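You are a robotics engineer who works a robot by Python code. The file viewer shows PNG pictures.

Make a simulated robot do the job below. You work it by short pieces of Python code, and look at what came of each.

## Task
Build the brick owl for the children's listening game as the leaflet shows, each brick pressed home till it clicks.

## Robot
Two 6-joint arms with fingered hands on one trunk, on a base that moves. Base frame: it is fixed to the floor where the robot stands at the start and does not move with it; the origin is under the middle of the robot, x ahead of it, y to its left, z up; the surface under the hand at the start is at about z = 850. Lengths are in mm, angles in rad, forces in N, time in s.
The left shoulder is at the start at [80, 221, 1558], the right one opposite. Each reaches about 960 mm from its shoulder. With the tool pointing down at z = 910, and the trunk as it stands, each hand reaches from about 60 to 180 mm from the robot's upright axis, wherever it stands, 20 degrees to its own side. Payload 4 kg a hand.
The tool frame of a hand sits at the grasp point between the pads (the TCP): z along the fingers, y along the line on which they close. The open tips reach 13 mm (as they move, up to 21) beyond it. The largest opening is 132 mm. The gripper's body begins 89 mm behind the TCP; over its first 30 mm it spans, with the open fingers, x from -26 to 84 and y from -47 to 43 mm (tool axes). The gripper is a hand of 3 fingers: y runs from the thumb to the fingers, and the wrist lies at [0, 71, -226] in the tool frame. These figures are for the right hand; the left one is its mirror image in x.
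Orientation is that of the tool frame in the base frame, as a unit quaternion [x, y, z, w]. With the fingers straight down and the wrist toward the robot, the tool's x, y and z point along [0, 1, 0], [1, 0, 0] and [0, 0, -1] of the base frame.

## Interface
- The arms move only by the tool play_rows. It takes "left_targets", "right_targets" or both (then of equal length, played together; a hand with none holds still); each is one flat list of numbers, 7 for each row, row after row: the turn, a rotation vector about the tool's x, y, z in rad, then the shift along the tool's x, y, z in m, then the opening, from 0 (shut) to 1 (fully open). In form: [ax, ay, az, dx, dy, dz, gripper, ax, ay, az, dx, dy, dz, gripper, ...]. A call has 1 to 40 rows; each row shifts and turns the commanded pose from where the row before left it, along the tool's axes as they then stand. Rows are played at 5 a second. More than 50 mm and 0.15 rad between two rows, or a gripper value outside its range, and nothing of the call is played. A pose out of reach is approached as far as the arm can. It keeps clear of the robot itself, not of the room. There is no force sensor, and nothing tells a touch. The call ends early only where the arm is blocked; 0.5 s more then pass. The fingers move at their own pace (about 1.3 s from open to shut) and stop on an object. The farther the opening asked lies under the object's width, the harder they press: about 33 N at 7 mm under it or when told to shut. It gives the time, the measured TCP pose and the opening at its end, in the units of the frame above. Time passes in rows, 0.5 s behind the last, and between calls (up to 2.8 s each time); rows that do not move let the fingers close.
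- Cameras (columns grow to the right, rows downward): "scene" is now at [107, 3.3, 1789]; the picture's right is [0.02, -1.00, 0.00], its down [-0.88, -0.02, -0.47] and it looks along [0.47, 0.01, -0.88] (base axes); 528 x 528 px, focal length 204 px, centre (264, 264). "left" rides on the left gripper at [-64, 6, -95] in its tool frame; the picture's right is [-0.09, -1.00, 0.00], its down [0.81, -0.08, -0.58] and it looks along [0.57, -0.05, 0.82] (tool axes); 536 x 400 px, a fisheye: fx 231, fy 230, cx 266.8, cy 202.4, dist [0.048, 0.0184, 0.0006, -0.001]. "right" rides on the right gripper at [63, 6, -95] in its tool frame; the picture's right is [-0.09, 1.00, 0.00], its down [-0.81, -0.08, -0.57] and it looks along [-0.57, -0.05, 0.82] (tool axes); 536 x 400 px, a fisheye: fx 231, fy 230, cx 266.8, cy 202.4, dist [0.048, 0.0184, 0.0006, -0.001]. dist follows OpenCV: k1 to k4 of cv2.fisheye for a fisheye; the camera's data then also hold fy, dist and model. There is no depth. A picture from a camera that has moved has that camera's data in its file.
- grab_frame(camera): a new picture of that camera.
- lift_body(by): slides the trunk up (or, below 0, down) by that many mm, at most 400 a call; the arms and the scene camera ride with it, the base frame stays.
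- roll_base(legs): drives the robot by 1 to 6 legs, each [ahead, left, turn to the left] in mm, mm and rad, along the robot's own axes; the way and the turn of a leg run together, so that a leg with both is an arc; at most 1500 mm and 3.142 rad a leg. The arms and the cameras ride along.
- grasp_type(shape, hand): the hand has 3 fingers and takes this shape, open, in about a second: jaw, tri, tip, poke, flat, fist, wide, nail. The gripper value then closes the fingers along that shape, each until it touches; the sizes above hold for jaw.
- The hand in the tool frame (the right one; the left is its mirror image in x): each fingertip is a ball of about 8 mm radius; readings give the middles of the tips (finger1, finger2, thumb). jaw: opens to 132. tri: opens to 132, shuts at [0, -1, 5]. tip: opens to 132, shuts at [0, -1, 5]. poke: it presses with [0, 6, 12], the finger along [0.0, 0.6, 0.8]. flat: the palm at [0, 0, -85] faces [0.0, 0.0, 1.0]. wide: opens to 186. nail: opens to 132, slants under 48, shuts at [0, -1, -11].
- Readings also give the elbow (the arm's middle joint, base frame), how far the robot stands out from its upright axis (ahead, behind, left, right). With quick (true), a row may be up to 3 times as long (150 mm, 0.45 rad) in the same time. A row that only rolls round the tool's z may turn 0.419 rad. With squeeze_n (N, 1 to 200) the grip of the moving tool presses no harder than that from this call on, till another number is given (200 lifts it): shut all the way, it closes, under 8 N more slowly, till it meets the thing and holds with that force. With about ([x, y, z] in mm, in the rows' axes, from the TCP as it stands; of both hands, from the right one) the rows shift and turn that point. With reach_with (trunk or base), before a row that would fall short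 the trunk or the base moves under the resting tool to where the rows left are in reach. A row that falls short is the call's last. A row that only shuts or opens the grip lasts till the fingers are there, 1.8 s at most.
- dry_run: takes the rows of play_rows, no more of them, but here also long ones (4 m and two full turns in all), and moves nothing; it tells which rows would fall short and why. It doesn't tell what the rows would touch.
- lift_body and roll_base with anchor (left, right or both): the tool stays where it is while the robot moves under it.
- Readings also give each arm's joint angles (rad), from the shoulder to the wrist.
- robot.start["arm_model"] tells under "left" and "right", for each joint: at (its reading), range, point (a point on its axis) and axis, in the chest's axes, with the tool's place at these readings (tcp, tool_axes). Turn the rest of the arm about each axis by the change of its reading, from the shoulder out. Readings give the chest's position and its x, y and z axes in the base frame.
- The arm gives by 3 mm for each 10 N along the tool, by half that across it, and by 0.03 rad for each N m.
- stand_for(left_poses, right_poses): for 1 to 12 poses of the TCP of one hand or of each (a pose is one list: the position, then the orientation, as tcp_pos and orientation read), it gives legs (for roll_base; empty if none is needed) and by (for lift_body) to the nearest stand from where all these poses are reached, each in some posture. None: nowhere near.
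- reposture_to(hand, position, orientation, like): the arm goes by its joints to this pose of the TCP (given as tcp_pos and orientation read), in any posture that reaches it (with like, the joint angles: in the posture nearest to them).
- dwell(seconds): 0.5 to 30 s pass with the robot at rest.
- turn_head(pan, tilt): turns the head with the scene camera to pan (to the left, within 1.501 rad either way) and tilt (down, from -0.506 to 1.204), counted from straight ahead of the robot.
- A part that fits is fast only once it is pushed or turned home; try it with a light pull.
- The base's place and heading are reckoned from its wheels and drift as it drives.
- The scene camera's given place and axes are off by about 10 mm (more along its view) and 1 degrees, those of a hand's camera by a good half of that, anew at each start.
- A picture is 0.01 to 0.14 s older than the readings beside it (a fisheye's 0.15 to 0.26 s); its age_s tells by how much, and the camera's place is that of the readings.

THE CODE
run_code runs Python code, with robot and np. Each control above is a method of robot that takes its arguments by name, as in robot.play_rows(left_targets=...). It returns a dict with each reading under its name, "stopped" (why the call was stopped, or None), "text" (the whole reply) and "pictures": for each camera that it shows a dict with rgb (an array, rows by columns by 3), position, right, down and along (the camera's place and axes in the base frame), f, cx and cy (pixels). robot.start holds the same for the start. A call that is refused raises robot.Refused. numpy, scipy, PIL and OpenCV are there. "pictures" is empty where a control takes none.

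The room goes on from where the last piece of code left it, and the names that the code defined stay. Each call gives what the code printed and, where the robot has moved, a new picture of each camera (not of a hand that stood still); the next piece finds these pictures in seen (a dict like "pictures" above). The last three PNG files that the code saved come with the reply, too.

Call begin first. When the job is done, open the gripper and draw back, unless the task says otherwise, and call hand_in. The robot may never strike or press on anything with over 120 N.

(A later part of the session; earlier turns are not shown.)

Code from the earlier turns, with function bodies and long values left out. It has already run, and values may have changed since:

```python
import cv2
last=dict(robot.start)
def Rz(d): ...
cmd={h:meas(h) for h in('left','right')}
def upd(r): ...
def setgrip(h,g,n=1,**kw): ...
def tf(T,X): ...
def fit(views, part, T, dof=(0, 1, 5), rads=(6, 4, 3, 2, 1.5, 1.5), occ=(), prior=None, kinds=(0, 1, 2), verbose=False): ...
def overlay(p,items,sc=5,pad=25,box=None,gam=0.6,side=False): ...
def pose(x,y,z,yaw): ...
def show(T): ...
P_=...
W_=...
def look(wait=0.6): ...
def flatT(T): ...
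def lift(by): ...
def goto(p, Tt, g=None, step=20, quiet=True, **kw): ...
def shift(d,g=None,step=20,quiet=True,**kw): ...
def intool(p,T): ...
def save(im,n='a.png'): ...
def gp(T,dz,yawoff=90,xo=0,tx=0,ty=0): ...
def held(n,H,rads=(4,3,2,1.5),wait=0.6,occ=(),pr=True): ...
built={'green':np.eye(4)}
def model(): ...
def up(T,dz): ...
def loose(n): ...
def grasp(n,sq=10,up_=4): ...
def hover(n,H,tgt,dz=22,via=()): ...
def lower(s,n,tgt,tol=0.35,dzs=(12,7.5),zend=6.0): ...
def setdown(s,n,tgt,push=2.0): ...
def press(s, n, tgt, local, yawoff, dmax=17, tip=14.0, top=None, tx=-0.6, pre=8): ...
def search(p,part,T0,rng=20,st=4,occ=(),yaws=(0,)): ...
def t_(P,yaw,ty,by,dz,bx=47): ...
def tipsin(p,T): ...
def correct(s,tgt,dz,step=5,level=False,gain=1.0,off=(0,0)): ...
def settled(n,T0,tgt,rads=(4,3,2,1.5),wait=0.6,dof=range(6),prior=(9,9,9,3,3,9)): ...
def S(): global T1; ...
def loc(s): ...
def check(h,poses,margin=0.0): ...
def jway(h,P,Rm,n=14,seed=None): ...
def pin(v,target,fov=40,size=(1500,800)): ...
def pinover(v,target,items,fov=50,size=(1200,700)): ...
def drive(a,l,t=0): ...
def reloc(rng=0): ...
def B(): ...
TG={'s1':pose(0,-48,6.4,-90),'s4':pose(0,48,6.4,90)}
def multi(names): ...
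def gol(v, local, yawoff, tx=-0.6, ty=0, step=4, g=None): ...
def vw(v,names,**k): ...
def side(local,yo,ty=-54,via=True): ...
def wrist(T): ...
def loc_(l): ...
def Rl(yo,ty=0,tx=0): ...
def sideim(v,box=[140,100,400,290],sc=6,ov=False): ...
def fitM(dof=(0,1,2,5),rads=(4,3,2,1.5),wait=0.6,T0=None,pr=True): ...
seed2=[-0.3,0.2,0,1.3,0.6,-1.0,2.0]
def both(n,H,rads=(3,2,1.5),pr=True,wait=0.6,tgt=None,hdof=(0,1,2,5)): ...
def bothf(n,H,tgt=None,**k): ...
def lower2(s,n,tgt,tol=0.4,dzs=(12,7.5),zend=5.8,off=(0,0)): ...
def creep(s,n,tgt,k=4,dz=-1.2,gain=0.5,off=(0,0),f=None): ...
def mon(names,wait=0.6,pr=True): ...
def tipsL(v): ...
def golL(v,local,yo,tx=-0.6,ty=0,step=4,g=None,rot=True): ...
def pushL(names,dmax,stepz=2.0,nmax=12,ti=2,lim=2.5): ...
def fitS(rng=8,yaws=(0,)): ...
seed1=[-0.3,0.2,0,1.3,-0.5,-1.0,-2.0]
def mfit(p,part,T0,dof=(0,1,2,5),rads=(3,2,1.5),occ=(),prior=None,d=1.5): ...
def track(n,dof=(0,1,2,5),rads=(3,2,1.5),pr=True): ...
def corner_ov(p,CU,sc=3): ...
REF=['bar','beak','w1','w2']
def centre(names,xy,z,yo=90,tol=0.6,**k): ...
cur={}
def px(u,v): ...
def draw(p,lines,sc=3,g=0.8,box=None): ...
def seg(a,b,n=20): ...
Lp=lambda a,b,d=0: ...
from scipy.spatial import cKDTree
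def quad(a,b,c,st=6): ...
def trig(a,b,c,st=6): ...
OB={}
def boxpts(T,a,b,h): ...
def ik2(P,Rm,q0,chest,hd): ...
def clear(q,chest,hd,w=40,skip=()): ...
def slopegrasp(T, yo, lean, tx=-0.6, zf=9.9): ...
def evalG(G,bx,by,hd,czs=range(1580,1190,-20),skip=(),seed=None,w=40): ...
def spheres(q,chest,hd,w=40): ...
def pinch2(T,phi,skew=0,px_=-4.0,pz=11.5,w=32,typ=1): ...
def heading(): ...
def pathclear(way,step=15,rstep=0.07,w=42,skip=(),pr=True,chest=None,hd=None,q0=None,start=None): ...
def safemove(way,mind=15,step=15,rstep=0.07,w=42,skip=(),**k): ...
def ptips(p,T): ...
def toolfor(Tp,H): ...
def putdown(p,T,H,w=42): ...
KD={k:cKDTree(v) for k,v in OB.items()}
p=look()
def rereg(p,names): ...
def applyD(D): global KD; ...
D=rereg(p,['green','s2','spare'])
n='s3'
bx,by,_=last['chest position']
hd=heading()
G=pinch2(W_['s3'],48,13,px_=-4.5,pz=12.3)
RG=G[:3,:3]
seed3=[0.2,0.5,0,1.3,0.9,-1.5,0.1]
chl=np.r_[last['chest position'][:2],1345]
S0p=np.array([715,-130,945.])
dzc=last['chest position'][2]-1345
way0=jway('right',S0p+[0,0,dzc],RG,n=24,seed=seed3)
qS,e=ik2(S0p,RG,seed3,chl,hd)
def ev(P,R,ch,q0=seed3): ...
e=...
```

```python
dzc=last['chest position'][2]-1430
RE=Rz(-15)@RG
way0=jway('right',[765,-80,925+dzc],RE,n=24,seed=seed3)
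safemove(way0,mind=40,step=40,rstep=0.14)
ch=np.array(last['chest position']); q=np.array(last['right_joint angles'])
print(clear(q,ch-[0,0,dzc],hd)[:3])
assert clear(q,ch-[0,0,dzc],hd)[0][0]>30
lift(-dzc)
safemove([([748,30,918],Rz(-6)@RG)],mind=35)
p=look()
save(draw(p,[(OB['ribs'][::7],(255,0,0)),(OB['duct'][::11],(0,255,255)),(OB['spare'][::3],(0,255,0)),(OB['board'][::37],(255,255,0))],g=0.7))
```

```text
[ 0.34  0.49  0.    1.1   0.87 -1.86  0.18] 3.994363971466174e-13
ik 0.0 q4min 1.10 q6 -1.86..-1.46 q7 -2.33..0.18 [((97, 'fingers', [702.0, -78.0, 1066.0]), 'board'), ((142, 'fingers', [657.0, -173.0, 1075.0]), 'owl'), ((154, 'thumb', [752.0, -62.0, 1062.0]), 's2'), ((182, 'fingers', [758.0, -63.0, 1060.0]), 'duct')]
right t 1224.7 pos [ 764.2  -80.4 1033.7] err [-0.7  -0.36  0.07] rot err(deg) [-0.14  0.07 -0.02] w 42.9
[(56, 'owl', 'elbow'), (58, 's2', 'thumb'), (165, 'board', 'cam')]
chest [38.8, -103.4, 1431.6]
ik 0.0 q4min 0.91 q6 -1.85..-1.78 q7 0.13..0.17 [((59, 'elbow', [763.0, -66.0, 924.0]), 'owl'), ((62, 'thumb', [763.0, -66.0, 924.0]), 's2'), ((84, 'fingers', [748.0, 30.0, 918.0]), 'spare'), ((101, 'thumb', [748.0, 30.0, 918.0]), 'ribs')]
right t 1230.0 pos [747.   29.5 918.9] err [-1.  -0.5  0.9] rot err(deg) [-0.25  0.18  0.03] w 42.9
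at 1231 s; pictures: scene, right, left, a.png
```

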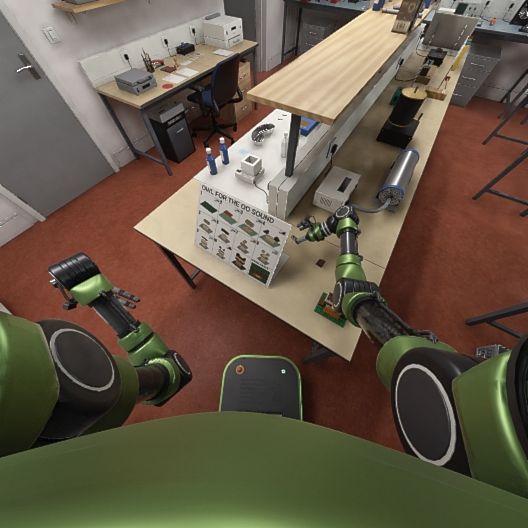

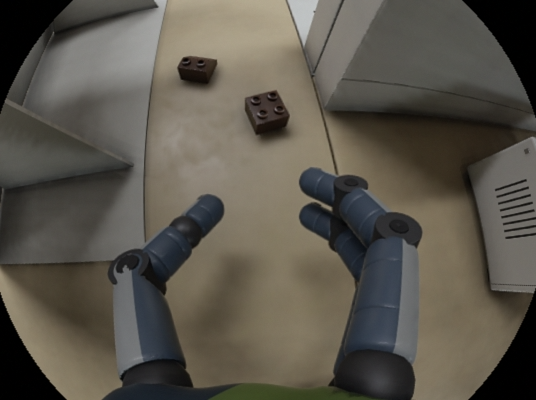

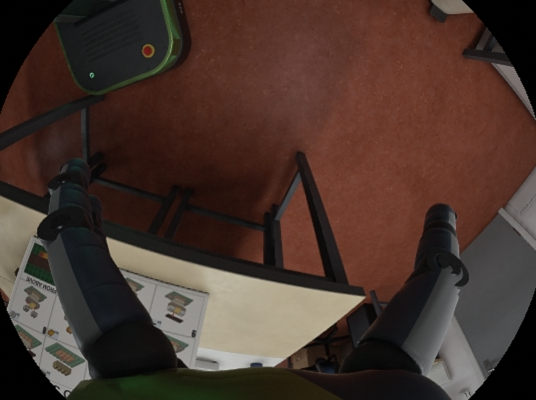

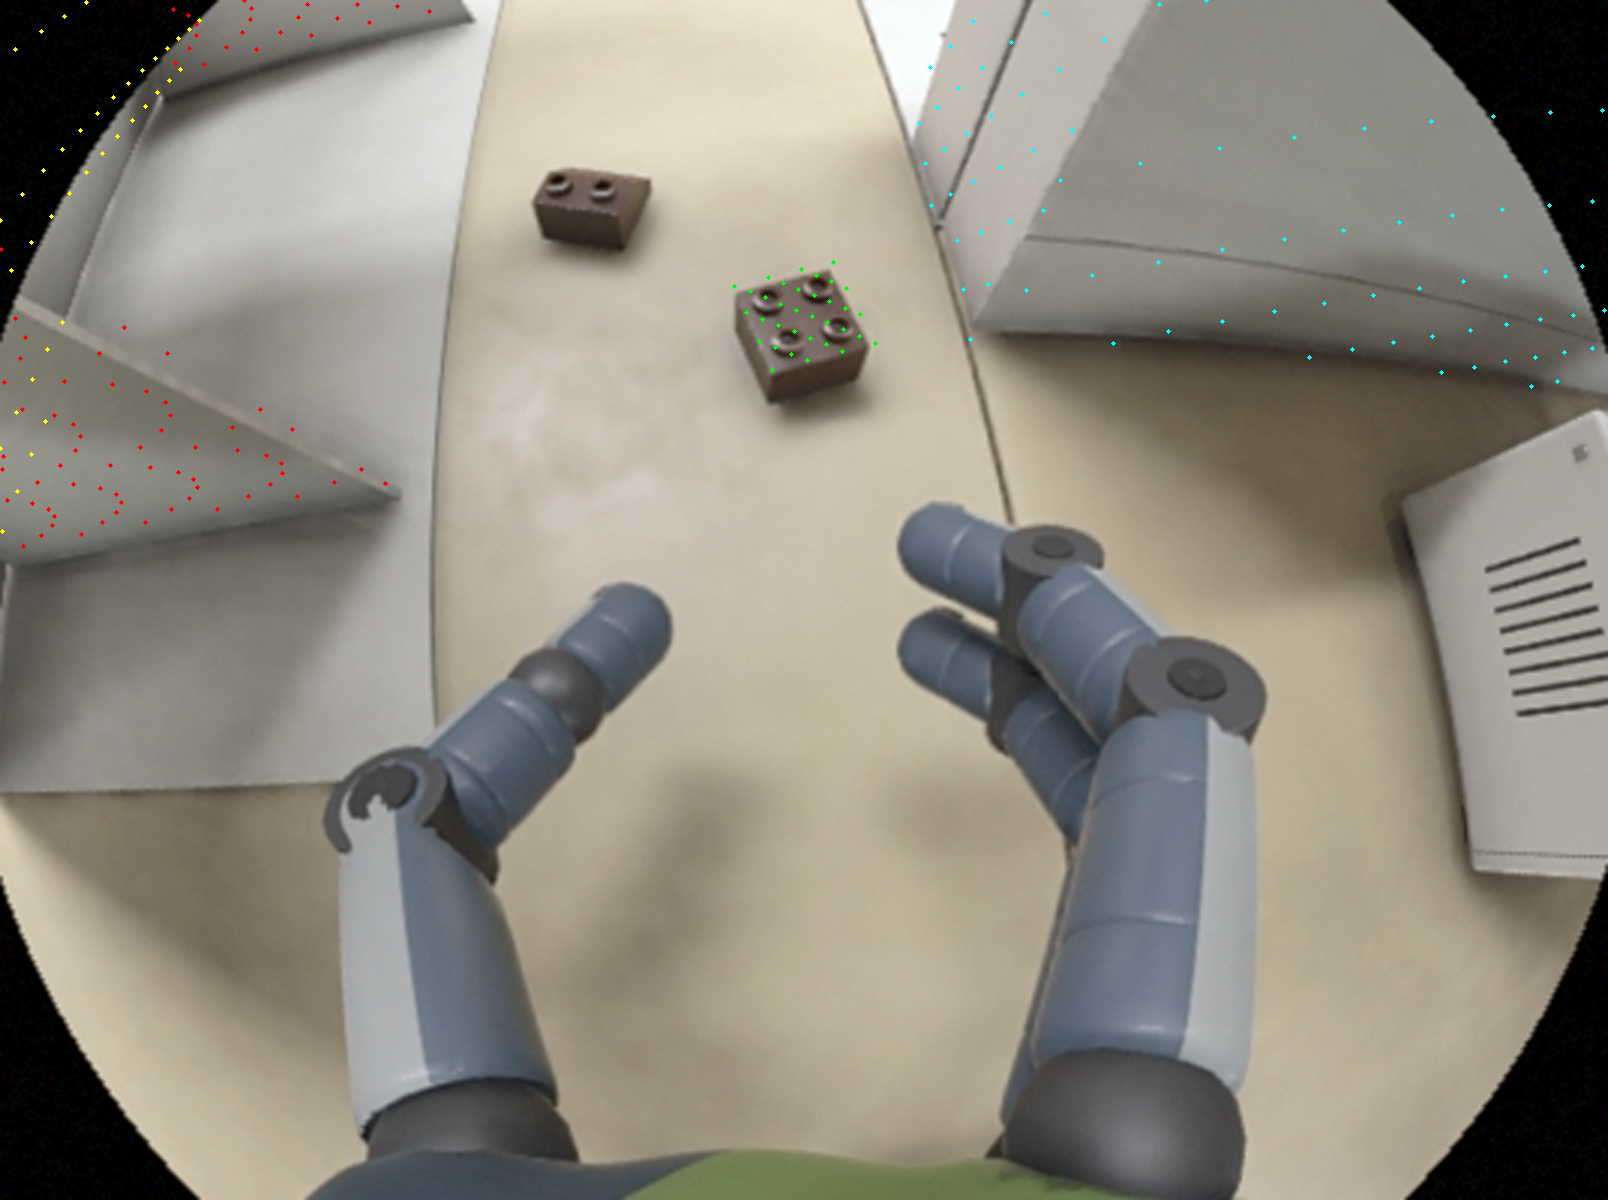

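```python
T,inl=search(p,P_[n],W_[n],rng=8); print(show(T),inl); W_[n]=flatT(T)
safemove([([741,110,918],Rz(-3)@RG)],mind=25)
for k in range(4):
    dz=min(22,last['chest position'][2]-1345)
    if dz<2: break
    P,R=cmd['right']; safemove([(np.r_[P[:2]+[-1,6],918+dz],R)],mind=22,quiet=True)
    ch=np.array(last['chest position']); c=clear(np.array(last['right_joint angles']),ch-[0,0,dz],hd); print(c[:3]); assert c[0][0]>22
    lift(-dz)
p,T=track(n,rads=(5,4,3,2,1.5)); print(last['right_tcp_pos'])
save(overlay(p,[(P_[n],T)],side=True,sc=5,pad=50))
```

```text
xyz [729.16 208.63 847.46] yaw 62.37 pitch 0.00 roll 0.00 0.71
ik 0.0 q4min 0.69 q6 -1.76..-1.66 q7 0.11..0.13 [((30, 'fingers', [741.0, 110.0, 918.0]), 'spare'), ((48, 'thumb', [741.0, 110.0, 918.0]), 'ribs'), ((59, 'fingers', [741.0, 110.0, 918.0]), 'duct'), ((76, 'elbow', [747.0, 43.0, 918.0]), 'owl')]
right t 1232.3 pos [740.8 112.  918.5] err [-0.2  2.   0.5] rot err(deg) [0.06 0.34 0.33] w 42.9
ik 0.0 q4min 0.76 q6 -1.71..-1.69 q7 0.15..0.18 [((40, 'fingers', [741.0, 113.0, 929.0]), 'spare'), ((48, 'thumb', [741.0, 113.0, 929.0]), 'ribs'), ((58, 'fingers', [741.0, 113.0, 929.0]), 'duct'), ((77, 'hand', [740.0, 116.0, 940.0]), 'board')]
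[(32, 'spare', 'fingers'), (43, 'ribs', 'thumb'), (61, 'duct', 'fingers')]
chest [40.6, -102.4, 1408.3]
ik 0.0 q4min 0.84 q6 -1.75..-1.73 q7 0.21..0.24 [((40, 'fingers', [740.0, 120.0, 929.0]), 'spare'), ((45, 'thumb', [740.0, 120.0, 929.0]), 'ribs'), ((57, 'fingers', [740.0, 120.0, 929.0]), 'duct'), ((77, 'hand', [739.0, 122.0, 940.0]), 'board')]
[(33, 'spare', 'fingers'), (41, 'ribs', 'thumb'), (60, 'duct', 'fingers')]
chest [40.7, -102.3, 1386.3]
ik 0.0 q4min 0.92 q6 -1.79..-1.77 q7 0.27..0.30 [((40, 'fingers', [738.0, 126.0, 930.0]), 'spare'), ((41, 'thumb', [738.0, 126.0, 930.0]), 'ribs'), ((58, 'fingers', [738.0, 126.0, 930.0]), 'duct'), ((72, 'elbow', [738.0, 126.0, 930.0]), 'owl')]
[(31, 'spare', 'fingers'), (36, 'ribs', 'thumb'), (49, 'owl', 'elbow')]
chest [39.9, -101.5, 1364.7]
ik 0.0 q4min 0.98 q6 -1.81..-1.80 q7 0.32..0.35 [((37, 'thumb', [736.0, 131.0, 927.0]), 'ribs'), ((38, 'fingers', [736.0, 131.0, 927.0]), 'spare'), ((51, 'elbow', [736.0, 131.0, 927.0]), 'owl'), ((60, 'fingers', [736.0, 131.0, 927.0]), 'duct')]
[(32, 'owl', 'elbow'), (32, 'spare', 'fingers'), (34, 'ribs', 'thumb')]
chest [40.3, -102.7, 1346.4]
s3 cmd z 917.5 xyz [729.88 207.96 849.  ] yaw 62.34 pitch 0.00 roll 0.00 in tool [  1.16 -28.39  95.93] 0.161 0.83 199 w 42.9 d 0.2
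[736.6, 134.6, 917.7]
at 1242 s; pictures: scene, right, left, a.png
```

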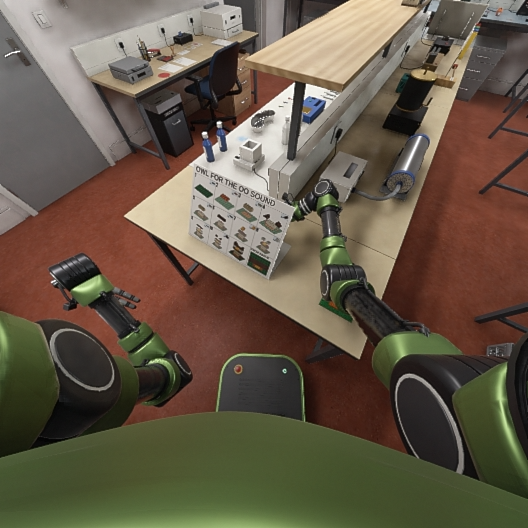

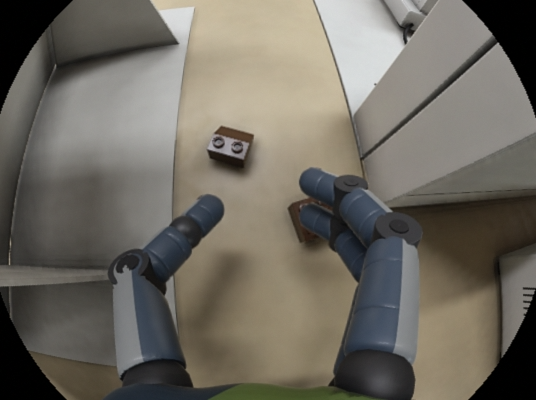

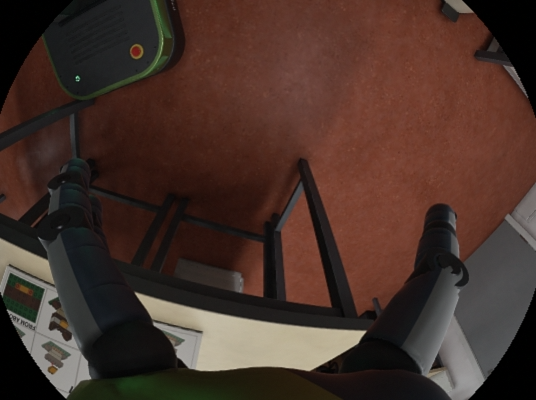

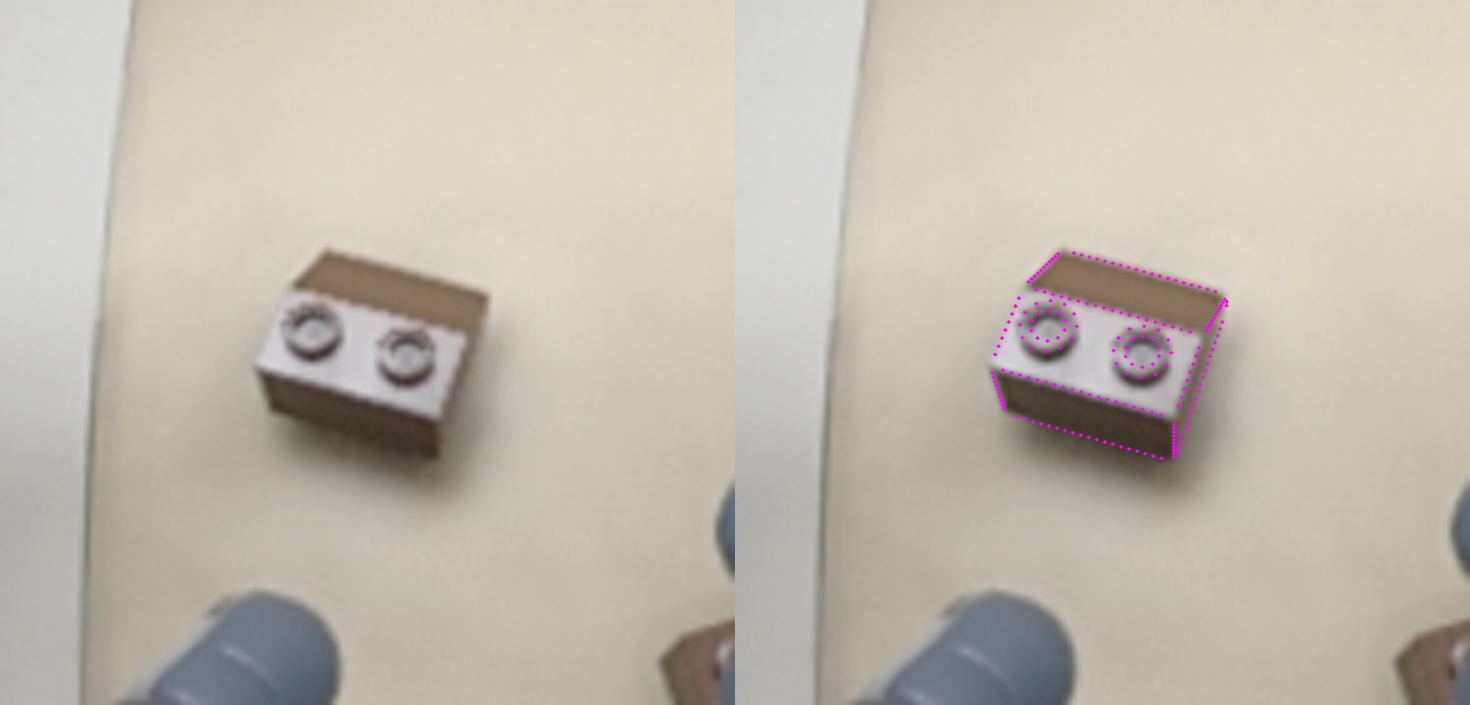

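```python
G=pinch2(T,48,11.5,px_=-4.5,pz=12.3)
safemove([(G[:3,3]+[2,-15,34],G[:3,:3]),(G[:3,3]+[0,0,27],G[:3,:3])],mind=20,step=10)
p,T=track(n,rads=(4,3,2,1.5)); print('   ',ptips(p,T))
pathclear([(G[:3,3],G[:3,:3])])
for dz,st in((14,4),(5,3),(0.5,2)):
    goto(p,up(pinch2(T,48,11.5,px_=-4.5,pz=12.3),dz),step=st); p,T=track(n); print('   ',ptips(p,T))
print(last['right_joint angles'])
save(overlay(p,[(P_[n],T)],side=True,sc=5,pad=50))
```

```text
ik 0.0 q4min 0.70 q6 -1.79..-1.64 q7 0.26..0.34 [((23, 'fingers', [734.0, 153.0, 913.0]), 'spare'), ((28, 'fore', [727.0, 205.0, 896.0]), 'board'), ((31, 'thumb', [734.0, 153.0, 913.0]), 'ribs'), ((39, 'elbow', [735.0, 144.0, 915.0]), 'owl')]
right t 1244.4 pos [725.  202.1 894.4] err [-1.76 -2.63 -1.42] rot err(deg) [-0.45 -0.19 -0.53] w 42.9
s3 cmd z 895.8 xyz [729.43 206.73 848.91] yaw 62.36 pitch 0.00 roll 0.00 in tool [-30.28  -4.91  34.45] 0.131 0.86 178 w 42.9 d -1.5
    [[15.0, -20.6, 56.6], [0.7, -27.9, 38.9], [-13.3, 29.4, 38.4]]
ik 0.0 q4min 0.55 q6 -1.60..-1.56 q7 0.17..0.22 [((17, 'fingers', [727.0, 205.0, 869.0]), 'spare'), ((26, 'hand', [727.0, 205.0, 869.0]), 'ribs'), ((29, 'fore', [727.0, 205.0, 882.0]), 'board'), ((69, 'fingers', [727.0, 205.0, 882.0]), 'duct')]
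s3 cmd z 883.8 xyz [729.5  207.51 850.1 ] yaw 62.28 pitch 0.00 roll 0.00 in tool [-22.37  -4.49  24.59] 0.159 0.85 178 w 42.9 d -1.1
    [[17.0, -21.7, 44.4], [2.9, -29.1, 26.5], [-11.6, 28.0, 25.9]]
s3 cmd z 875.3 xyz [730.36 206.11 849.54] yaw 62.32 pitch 0.00 roll 0.00 in tool [-16.57  -2.38  18.28] 0.151 0.84 178 w 42.9 d -1.6
    [[17.9, -21.2, 35.3], [3.7, -28.5, 17.4], [-11.0, 28.6, 17.5]]
s3 cmd z 871.0 xyz [730.49 206.99 849.66] yaw 62.35 pitch 0.00 roll 0.00 in tool [-12.65  -0.98  16.52] 0.136 0.81 178 w 42.9 d -2.3
    [[16.4, -21.1, 31.0], [2.2, -28.3, 13.2], [-12.5, 28.7, 13.2]]
[-0.122, 0.827, 0.0, 0.6, 0.883, -1.59, 0.188]
at 1250 s; pictures: scene, right, a.png
```

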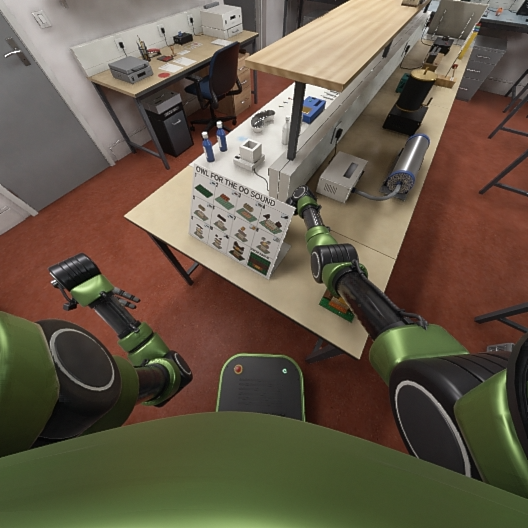

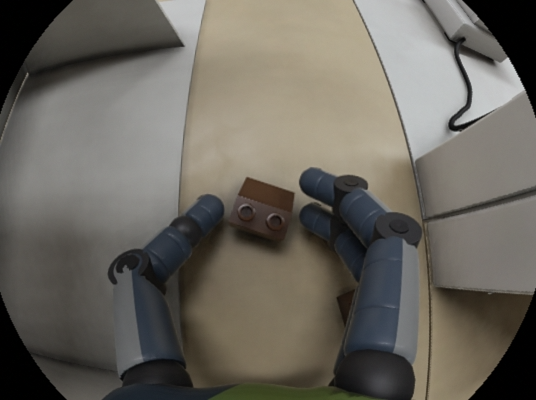

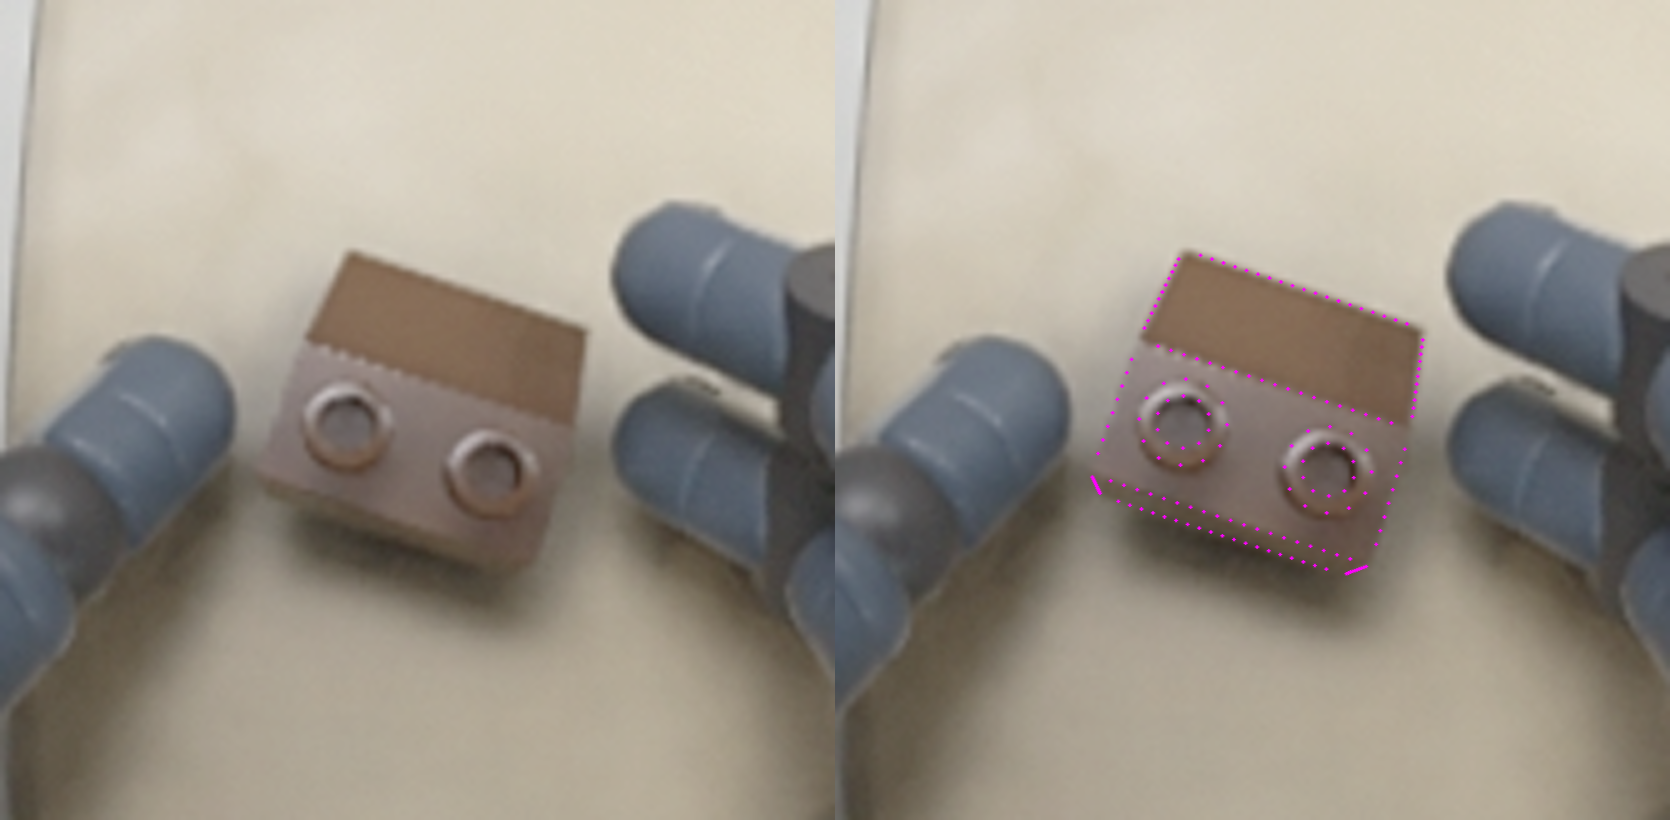

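```python
setgrip('right',22/132,n=3,squeeze_n=5)
p=look(); T,inl=search(p,P_[n],W_[n],rng=4,st=2,yaws=(0,5,10)); print(show(T),inl,ptips(p,T),p['w']); W_[n]=T; H=intool(p,T)
shift([0,0,4],step=2); p,T,H=held(n,H); print(ptips(p,T))
upd(robot.dwell(seconds=1.5)); p,T,H=held(n,H)
save(overlay(p,[(P_[n],T)],side=True,sc=5,pad=50))
```

```text
xyz [733.62 206.58 850.35] yaw 64.52 pitch 0.00 roll 0.00 0.83 [[11.0, -7.4, 28.9], [-0.3, -21.0, 11.6], [-7.8, 22.9, 13.4]] 25.5
t 1253.4 xyz [732.19 206.1  854.17] yaw 64.30 pitch 0.13 roll 1.29 in tool [-12.58   1.85  16.24] 0.149 0.8 w 25.5
[[11.1, -7.0, 29.0], [-0.1, -21.0, 11.9], [-7.8, 22.8, 12.7]]
t 1255.5 xyz [732.28 206.1  854.13] yaw 64.43 pitch 0.14 roll 1.13 in tool [-12.62   1.87  16.27] 0.162 0.79 w 25.5
at 1255 s; pictures: scene, right, a.png
```

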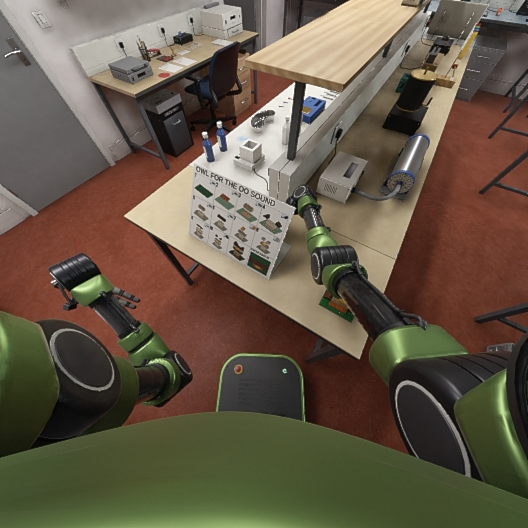

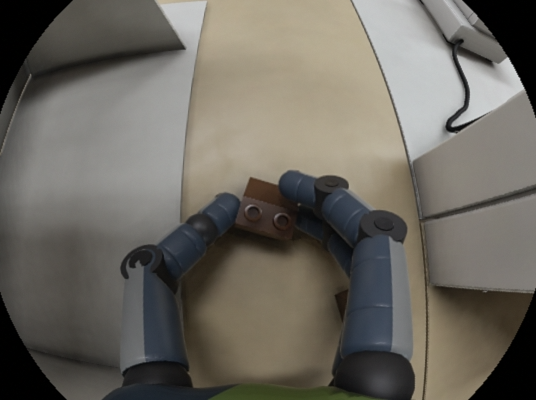

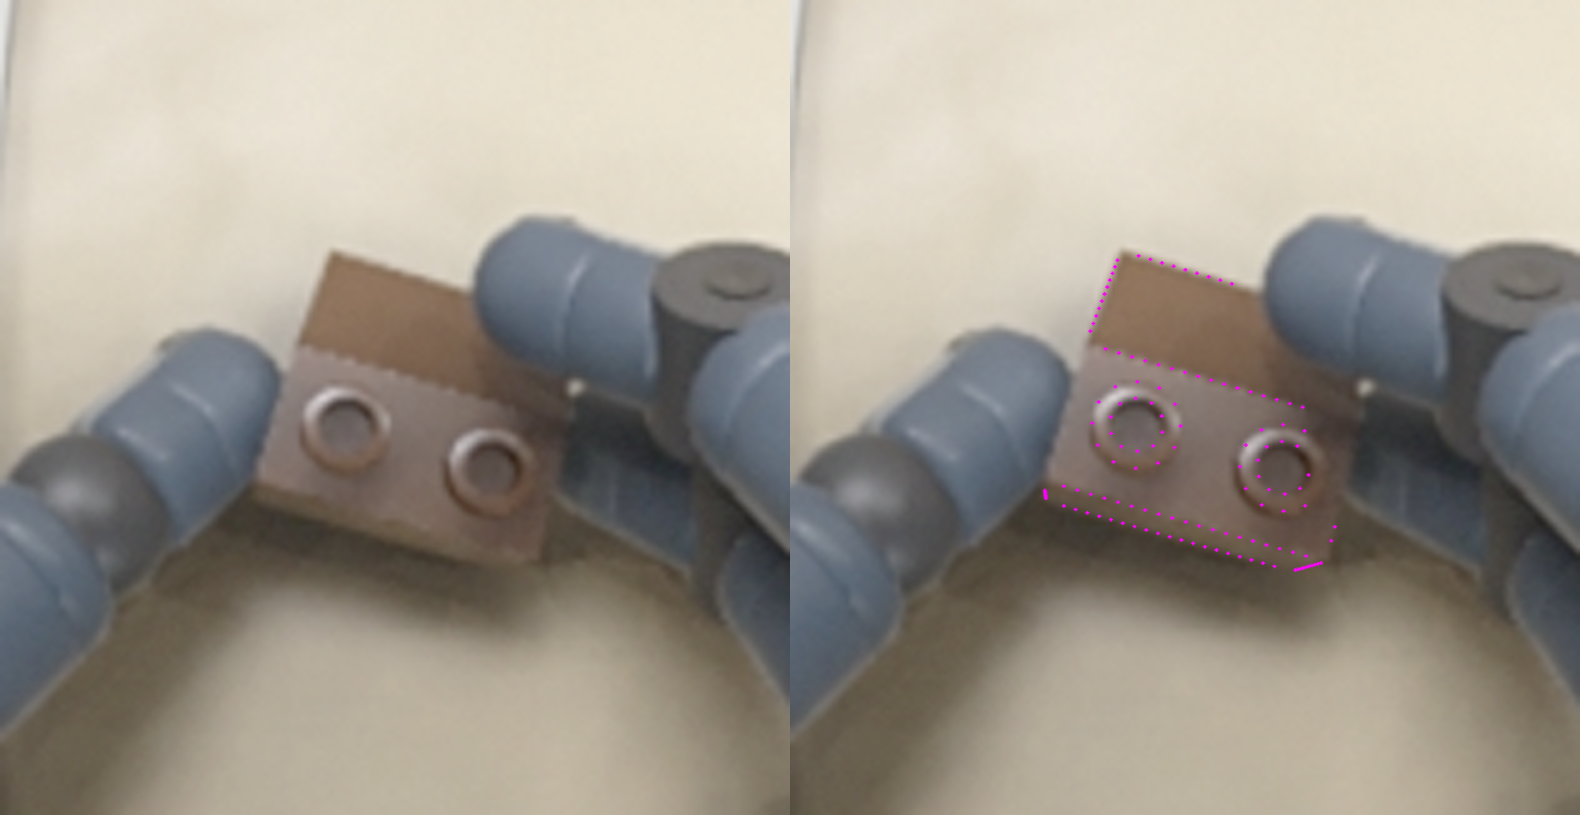

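```python
P,R=cmd['right']
safemove([([P[0],P[1]-3,897],R),([729,188,905],R),([736,134,916],R)],mind=16,step=8,w=30,quiet=True)
p,T,H=held(n,H)
for k in range(4):
    dz=min(22,1432-last['chest position'][2])
    if dz<2: break
    ch=np.array(last['chest position']); c=clear(np.array(last['right_joint angles']),ch+[0,0,dz],hd); assert c[0][0]>22
    lift(dz)
    P,R=cmd['right']; safemove([(np.r_[P[:2]+[1,-6],917],R)],mind=22,quiet=True,w=30)
P,R=cmd['right']
safemove([([742,30,915],Rz(-6)@R)],mind=22,w=30)
p,T,H=held(n,H)
for x,y,dr in ((720,-10,40),(720,-10,20),(740,-40,10),(700,-30,30),(680,-30,20),(760,-60,0)):
    Tp=pose(x,y,849.4,dr); G1=Tp@np.linalg.inv(H); G2=gp(Tp,18.7,-90,-0.9,-0.6,-12)
    print((x,y,dr),'down',evalG(G1,bx,by,hd,czs=range(1560,1300,-20),seed=[0.2,0.6,0,0.8,0.9,-1.5,0.2]))
    print('      regrasp',evalG(G2,bx,by,hd,czs=range(1560,1300,-20),seed=[0.2,0.6,0,0.8,0.6,-1.6,0.9]))
```

```text
ik 0.0 q4min 0.64 q6 -1.82..-1.61 q7 0.22..0.31 [((23, 'fingers', [733.0, 157.0, 911.0]), 'spare'), ((28, 'hand', [726.0, 203.0, 882.0]), 'ribs'), ((31, 'fore', [726.0, 203.0, 882.0]), 'board'), ((38, 'elbow', [736.0, 134.0, 916.0]), 'owl')]
t 1259.0 xyz [741.34 136.5  895.3 ] yaw 64.45 pitch -0.16 roll 0.81 in tool [-12.4    2.04  16.03] 0.134 0.78 w 25.5
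chest [39.6, -102.0, 1366.0]
ik 0.0 q4min 0.92 q6 -1.81..-1.80 q7 0.26..0.29 [((27, 'fingers', [736.0, 127.0, 917.0]), 'spare'), ((41, 'thumb', [736.0, 130.0, 927.0]), 'ribs'), ((56, 'elbow', [736.0, 130.0, 927.0]), 'owl'), ((63, 'fingers', [736.0, 130.0, 927.0]), 'duct')]
chest [40.0, -102.2, 1389.5]
ik 0.0 q4min 0.84 q6 -1.78..-1.76 q7 0.20..0.23 [((27, 'fingers', [740.0, 120.0, 917.0]), 'spare'), ((46, 'thumb', [739.0, 123.0, 928.0]), 'ribs'), ((61, 'fingers', [739.0, 123.0, 928.0]), 'duct'), ((75, 'elbow', [740.0, 120.0, 917.0]), 'owl')]
chest [39.7, -101.5, 1410.4]
ik 0.0 q4min 0.77 q6 -1.74..-1.72 q7 0.14..0.17 [((27, 'fingers', [740.0, 113.0, 917.0]), 'spare'), ((49, 'thumb', [739.0, 116.0, 927.0]), 'ribs'), ((62, 'fingers', [739.0, 116.0, 927.0]), 'duct'), ((86, 'hand', [739.0, 116.0, 927.0]), 'board')]
chest [41.5, -102.9, 1432.9]
ik 0.0 q4min 0.67 q6 -1.70..-1.67 q7 0.08..0.11 [((28, 'fingers', [740.0, 109.0, 917.0]), 'spare'), ((52, 'thumb', [739.0, 112.0, 927.0]), 'ribs'), ((63, 'fingers', [739.0, 112.0, 927.0]), 'duct'), ((86, 'hand', [739.0, 112.0, 927.0]), 'board')]
ik 0.0 q4min 0.74 q6 -1.77..-1.69 q7 0.10..0.16 [((33, 'fingers', [740.0, 96.0, 917.0]), 'spare'), ((58, 'thumb', [740.0, 96.0, 917.0]), 'ribs'), ((64, 'elbow', [742.0, 30.0, 915.0]), 'owl'), ((69, 'fingers', [740.0, 96.0, 917.0]), 'duct')]
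right t 1270.6 pos [742.5  28.8 916.3] err [ 0.5 -1.2  1.3] rot err(deg) [-0.04  0.12  0.1 ] w 25.5
t 1271.2 xyz [749.12  31.23 897.32] yaw 58.28 pitch -0.02 roll 0.49 in tool [-12.44   2.08  16.12] 0.154 0.83 w 25.5
(720, -10, 40) down ([(36, 's2', 'hand'), (93, 'owl', 'fore'), (105, 'ribs', 'thumb'), (107, 'board', 'cam')], 1560, array([ 0.17,  0.51,  0.  ,  0.48,  0.97, -1.22, -0.08]))
      regrasp ([(65, 's2', 'fingers'), (75, 'duct', 'cam'), (82, 'board', 'fore'), (84, 'spare', 'cam')], 1360, array([ 0.01,  0.89,  0.  ,  0.59,  0.62, -1.86,  1.4 ]))
(720, -10, 20) down ([(37, 's2', 'fingers'), (58, 'owl', 'fore'), (82, 'board', 'hand'), (91, 'ribs', 'thumb')], 1560, array([ 0.08,  0.3 ,  0.  ,  0.83,  1.02, -0.97,  0.28]))
      regrasp ([(54, 's2', 'fingers'), (87, 'spare', 'thumb'), (92, 'duct', 'cam'), (94, 'ribs', 'thumb')], 1420, array([ 0.04,  0.86,  0.  ,  0.48,  0.69, -1.55,  1.57]))
(740, -40, 10) down ([(26, 's2', 'fingers'), (56, 'owl', 'fore'), (100, 'board', 'hand'), (115, 'ribs', 'thumb')], 1560, array([ 0.1 ,  0.28,  0.  ,  0.86,  1.02, -0.85,  0.39]))
      regrasp ([(42, 's2', 'fingers'), (99, 'spare', 'thumb'), (126, 'owl', 'elbow'), (130, 'board', 'fore')], 1420, array([ 0.1 ,  0.83,  0.  ,  0.53,  0.71, -1.5 ,  1.66]))
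(700, -30, 30) down ([(20, 's2', 'fingers'), (57, 'owl', 'fore'), (98, 'board', 'cam'), (114, 'ribs', 'thumb')], 1560, array([ 0.16,  0.28,  0.  ,  0.86,  0.97, -1.17,  0.15]))
      regrasp ([(33, 's2', 'fingers'), (97, 'ribs', 'thumb'), (99, 'board', 'fore'), (107, 'spare', 'cam')], 1440, array([ 0.04,  0.79,  0.  ,  0.54,  0.64, -1.66,  1.43]))
(680, -30, 20) down ([(15, 's2', 'fingers'), (28, 'owl', 'wrist'), (78, 'board', 'hand'), (106, 'ribs', 'thumb')], 1560, array([ 0.1 ,  0.14,  0.  ,  1.05,  0.98, -1.01,  0.34]))
      regrasp ([(23, 's2', 'fingers'), (91, 'ribs', 'thumb'), (98, 'board', 'hand'), (117, 'spare', 'cam')], 1480, array([ 0.04,  0.69,  0.  ,  0.61,  0.69, -1.53,  1.54]))
(760, -60, 0) down ([(30, 's2', 'fingers'), (58, 'owl', 'fore'), (108, 'board', 'hand'), (124, 'spare', 'thumb')], 1560, array([ 0.09,  0.29,  0.  ,  0.84,  1.01, -0.71,  0.5 ]))
      regrasp ([(47, 's2', 'fingers'), (114, 'spare', 'thumb'), (129, 'owl', 'elbow'), (135, 'box', 'cam')], 1420, array([ 0.15,  0.84,  0.  ,  0.52,  0.72, -1.41,  1.75]))
at 1271 s; pictures: scene, right, left
```

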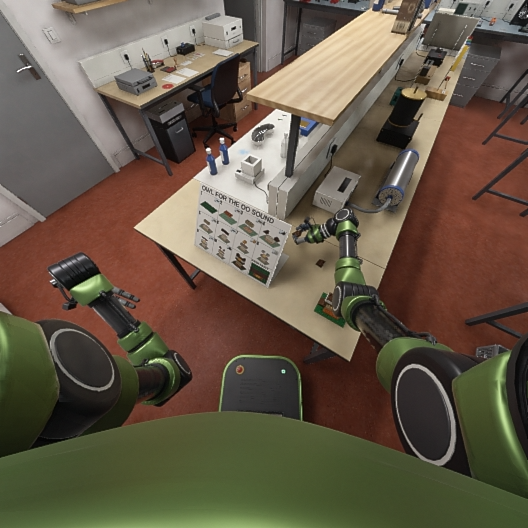

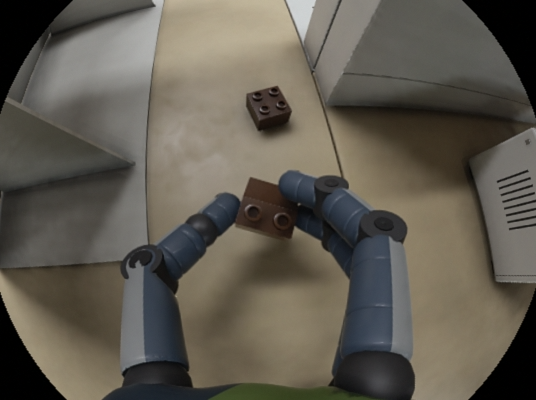

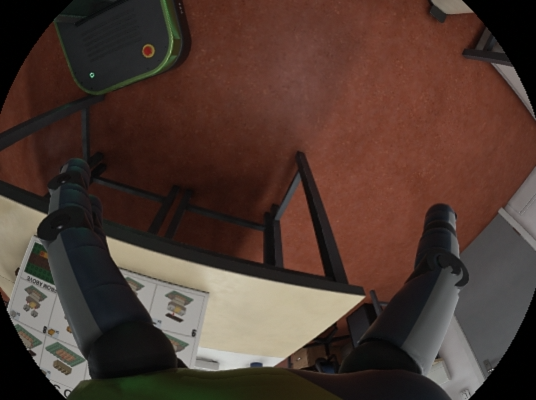

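```python
import inspect
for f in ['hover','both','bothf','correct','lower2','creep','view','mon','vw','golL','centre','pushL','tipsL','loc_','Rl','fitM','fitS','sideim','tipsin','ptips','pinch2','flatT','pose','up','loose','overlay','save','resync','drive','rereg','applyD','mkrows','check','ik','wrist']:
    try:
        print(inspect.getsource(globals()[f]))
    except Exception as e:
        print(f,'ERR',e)
print(built.keys(), REF, cur)
print({k:show(v) for k,v in W_.items()})
print(last['right_tcp_pos'],last['right_joint angles'],last['chest position'],bx,by,hd,seed1,seed2,seed3)
```

```text
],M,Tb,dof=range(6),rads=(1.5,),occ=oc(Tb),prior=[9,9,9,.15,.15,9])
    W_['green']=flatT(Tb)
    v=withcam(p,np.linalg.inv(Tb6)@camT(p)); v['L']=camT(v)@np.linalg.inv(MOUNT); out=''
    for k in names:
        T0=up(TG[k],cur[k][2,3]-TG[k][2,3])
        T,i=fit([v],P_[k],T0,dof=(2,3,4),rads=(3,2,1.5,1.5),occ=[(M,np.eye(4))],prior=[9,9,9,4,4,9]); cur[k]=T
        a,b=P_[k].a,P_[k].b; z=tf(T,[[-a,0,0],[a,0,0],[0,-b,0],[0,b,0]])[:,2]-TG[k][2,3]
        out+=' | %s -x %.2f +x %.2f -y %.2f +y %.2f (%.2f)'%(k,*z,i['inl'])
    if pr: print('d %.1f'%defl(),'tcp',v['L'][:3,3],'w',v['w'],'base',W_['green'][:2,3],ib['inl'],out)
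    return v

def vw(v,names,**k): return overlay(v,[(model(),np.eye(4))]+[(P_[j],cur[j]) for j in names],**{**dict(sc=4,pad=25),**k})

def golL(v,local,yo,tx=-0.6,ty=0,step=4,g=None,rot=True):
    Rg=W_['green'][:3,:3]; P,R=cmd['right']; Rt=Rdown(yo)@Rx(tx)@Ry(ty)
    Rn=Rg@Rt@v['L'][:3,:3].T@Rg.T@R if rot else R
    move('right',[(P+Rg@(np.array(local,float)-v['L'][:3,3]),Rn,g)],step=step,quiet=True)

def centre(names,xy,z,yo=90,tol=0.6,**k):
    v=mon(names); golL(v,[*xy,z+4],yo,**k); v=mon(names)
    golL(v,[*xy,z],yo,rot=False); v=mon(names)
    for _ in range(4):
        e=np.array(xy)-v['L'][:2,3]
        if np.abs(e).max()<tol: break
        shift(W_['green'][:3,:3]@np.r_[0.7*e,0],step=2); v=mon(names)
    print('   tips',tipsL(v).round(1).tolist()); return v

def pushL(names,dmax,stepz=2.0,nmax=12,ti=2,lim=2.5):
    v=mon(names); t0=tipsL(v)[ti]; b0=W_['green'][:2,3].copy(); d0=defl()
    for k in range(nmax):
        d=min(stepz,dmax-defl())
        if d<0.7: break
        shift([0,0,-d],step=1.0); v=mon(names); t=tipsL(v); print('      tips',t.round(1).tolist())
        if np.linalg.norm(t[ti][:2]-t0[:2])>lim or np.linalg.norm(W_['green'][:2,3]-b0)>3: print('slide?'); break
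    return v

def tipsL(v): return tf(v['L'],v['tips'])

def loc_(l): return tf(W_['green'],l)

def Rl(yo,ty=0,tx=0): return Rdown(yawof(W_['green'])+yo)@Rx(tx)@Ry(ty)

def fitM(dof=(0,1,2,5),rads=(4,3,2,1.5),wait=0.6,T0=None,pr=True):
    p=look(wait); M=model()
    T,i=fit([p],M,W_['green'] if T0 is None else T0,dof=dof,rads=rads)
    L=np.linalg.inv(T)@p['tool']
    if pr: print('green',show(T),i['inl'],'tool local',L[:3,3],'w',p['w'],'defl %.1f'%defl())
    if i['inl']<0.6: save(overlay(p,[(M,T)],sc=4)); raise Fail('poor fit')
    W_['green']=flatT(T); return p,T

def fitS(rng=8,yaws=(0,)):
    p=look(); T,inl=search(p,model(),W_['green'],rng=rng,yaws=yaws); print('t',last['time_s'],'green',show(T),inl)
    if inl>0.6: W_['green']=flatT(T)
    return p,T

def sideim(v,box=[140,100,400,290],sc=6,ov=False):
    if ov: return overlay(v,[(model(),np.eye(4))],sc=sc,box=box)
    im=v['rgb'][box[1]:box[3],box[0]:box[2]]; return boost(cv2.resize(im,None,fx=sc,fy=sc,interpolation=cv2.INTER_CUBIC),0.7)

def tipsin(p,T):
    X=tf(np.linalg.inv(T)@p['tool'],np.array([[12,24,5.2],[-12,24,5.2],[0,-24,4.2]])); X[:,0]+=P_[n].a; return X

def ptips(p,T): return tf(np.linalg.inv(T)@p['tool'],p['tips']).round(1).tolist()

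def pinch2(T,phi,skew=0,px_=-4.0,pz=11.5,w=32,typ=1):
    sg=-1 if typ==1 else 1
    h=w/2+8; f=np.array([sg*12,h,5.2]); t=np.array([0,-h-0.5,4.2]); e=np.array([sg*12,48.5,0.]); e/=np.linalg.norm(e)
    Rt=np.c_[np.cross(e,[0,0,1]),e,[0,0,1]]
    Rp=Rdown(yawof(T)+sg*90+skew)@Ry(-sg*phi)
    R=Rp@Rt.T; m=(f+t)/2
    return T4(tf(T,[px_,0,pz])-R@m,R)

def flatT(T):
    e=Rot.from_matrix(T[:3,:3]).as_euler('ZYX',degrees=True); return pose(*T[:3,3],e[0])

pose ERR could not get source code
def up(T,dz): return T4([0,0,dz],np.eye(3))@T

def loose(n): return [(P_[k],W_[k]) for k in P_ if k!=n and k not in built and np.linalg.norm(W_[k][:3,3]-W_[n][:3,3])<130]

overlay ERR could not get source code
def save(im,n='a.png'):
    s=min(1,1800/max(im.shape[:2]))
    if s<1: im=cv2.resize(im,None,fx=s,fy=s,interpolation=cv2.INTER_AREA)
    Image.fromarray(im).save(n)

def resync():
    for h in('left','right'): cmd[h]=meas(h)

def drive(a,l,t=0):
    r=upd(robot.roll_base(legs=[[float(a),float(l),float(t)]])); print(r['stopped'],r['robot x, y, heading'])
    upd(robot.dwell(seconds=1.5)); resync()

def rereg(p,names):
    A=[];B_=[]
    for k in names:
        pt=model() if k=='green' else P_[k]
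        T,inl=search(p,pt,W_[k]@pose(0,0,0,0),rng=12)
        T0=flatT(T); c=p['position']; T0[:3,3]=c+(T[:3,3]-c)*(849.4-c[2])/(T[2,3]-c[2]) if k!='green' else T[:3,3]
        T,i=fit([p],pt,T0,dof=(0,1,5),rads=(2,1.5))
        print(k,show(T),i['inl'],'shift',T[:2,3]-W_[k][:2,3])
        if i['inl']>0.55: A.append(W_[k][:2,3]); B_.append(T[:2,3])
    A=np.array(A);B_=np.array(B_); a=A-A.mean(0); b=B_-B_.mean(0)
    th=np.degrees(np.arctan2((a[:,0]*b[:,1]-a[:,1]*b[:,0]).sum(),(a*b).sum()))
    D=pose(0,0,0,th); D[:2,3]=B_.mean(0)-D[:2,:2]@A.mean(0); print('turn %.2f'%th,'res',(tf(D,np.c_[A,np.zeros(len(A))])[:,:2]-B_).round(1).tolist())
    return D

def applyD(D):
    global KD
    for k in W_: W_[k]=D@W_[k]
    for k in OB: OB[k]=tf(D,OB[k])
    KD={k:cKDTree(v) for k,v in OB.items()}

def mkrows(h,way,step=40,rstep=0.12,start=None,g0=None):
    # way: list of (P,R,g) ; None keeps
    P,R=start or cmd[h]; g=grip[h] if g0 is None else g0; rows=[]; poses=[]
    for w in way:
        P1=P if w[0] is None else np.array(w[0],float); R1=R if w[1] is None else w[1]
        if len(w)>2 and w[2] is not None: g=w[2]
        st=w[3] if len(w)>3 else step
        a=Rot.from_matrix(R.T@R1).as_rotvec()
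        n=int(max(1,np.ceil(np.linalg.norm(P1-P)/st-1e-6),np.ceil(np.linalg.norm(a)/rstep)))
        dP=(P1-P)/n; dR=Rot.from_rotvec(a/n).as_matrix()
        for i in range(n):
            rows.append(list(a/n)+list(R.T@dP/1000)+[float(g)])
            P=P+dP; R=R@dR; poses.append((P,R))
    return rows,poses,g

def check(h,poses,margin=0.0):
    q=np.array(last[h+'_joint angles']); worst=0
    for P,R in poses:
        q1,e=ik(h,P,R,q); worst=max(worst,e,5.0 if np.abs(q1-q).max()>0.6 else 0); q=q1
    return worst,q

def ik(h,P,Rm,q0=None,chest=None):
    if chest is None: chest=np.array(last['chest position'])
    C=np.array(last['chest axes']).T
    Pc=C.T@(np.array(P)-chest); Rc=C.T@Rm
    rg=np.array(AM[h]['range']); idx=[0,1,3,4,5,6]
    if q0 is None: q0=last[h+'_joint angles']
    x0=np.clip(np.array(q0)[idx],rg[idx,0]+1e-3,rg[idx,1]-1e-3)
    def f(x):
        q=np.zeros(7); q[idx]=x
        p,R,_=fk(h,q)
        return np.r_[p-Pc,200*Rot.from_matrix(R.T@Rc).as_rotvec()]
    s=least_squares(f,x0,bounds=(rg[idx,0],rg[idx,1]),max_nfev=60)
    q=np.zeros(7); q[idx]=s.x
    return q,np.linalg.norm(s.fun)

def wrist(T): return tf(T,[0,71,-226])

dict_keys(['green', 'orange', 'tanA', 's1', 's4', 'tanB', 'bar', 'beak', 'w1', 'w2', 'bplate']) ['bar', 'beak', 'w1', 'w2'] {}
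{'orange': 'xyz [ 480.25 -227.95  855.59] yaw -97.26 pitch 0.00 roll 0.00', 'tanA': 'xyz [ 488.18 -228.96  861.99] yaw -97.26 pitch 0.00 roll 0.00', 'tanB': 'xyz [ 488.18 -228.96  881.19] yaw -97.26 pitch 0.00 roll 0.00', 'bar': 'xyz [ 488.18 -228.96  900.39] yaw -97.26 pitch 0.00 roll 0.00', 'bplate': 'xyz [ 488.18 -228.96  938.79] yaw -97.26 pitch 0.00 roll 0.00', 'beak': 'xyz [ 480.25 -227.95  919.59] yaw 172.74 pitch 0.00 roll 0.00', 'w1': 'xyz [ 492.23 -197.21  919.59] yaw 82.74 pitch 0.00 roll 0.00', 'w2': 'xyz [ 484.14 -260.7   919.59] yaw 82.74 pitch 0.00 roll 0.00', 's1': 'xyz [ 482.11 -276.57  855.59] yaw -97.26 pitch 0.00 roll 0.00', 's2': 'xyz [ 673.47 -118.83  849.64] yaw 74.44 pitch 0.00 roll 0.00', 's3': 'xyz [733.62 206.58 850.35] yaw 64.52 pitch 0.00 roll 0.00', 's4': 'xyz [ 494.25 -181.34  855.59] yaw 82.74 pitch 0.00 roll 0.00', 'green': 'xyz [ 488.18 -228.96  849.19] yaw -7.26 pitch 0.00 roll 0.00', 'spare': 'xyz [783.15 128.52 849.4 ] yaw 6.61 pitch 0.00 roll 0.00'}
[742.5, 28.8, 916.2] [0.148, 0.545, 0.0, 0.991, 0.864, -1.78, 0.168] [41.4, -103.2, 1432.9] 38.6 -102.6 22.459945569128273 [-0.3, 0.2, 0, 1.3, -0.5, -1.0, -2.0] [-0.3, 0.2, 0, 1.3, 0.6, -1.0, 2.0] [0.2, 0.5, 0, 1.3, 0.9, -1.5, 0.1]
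at 1271 s; pictures: none, as the robot has not moved
```

```python
print({k:show(v) for k,v in built.items()} if isinstance(built,dict) else built)
print(TG.keys())
```

```text
{'green': 'xyz [0. 0. 0.] yaw 0.00 pitch 0.00 roll 0.00', 'orange': 'xyz [-8.   0.   6.4] yaw -90.00 pitch 0.00 roll 0.00', 'tanA': 'xyz [ 0.   0.  12.8] yaw -90.00 pitch 0.00 roll 0.00', 's1': 'xyz [  0.  -48.    6.4] yaw -90.00 pitch 0.00 roll 0.00', 's4': 'xyz [ 0.  48.   6.4] yaw 90.00 pitch 0.00 roll 0.00', 'tanB': 'xyz [ 0.  0. 32.] yaw -90.00 pitch 0.00 roll 0.00', 'bar': 'xyz [ 0.   0.  51.2] yaw -90.00 pitch 0.00 roll 0.00', 'beak': 'xyz [-8.   0.  70.4] yaw 180.00 pitch 0.00 roll 0.00', 'w1': 'xyz [ 0.  32.  70.4] yaw 90.00 pitch 0.00 roll 0.00', 'w2': 'xyz [  0.  -32.   70.4] yaw 90.00 pitch 0.00 roll 0.00', 'bplate': 'xyz [ 0.   0.  89.6] yaw -90.00 pitch 0.00 roll 0.00'}
dict_keys(['s1', 's4', 'beak', 'w1', 'w2', 'bplate'])
at 1271 s; pictures: none, as the robot has not moved
```

```python
p,T,H=held(n,H)
save(overlay(p,[(P_[n],T)],side=True,sc=4))
r=robot.grab_frame(camera='scene'); im=r['pictures']['scene']['rgb']; save(cv2.resize(im,None,fx=2,fy=2,interpolation=cv2.INTER_CUBIC),'b.png')
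print(P_[n].__dict__.keys())
print(P_[n].a,P_[n].b)
```

```text
t 1271.8 xyz [749.01  31.31 897.31] yaw 58.33 pitch -0.00 roll 0.49 in tool [-12.42   1.97  16.11] 0.128 0.84 w 25.5
dict_keys(['D', 'nx', 'ny', 'kind', 'H', 'a', 'b', 'prof', 'planes', 'segs', 'studs', 'X', 'Tn', 'K'])
15.8 15.8
at 1272 s; pictures: scene, a.png, b.png
```

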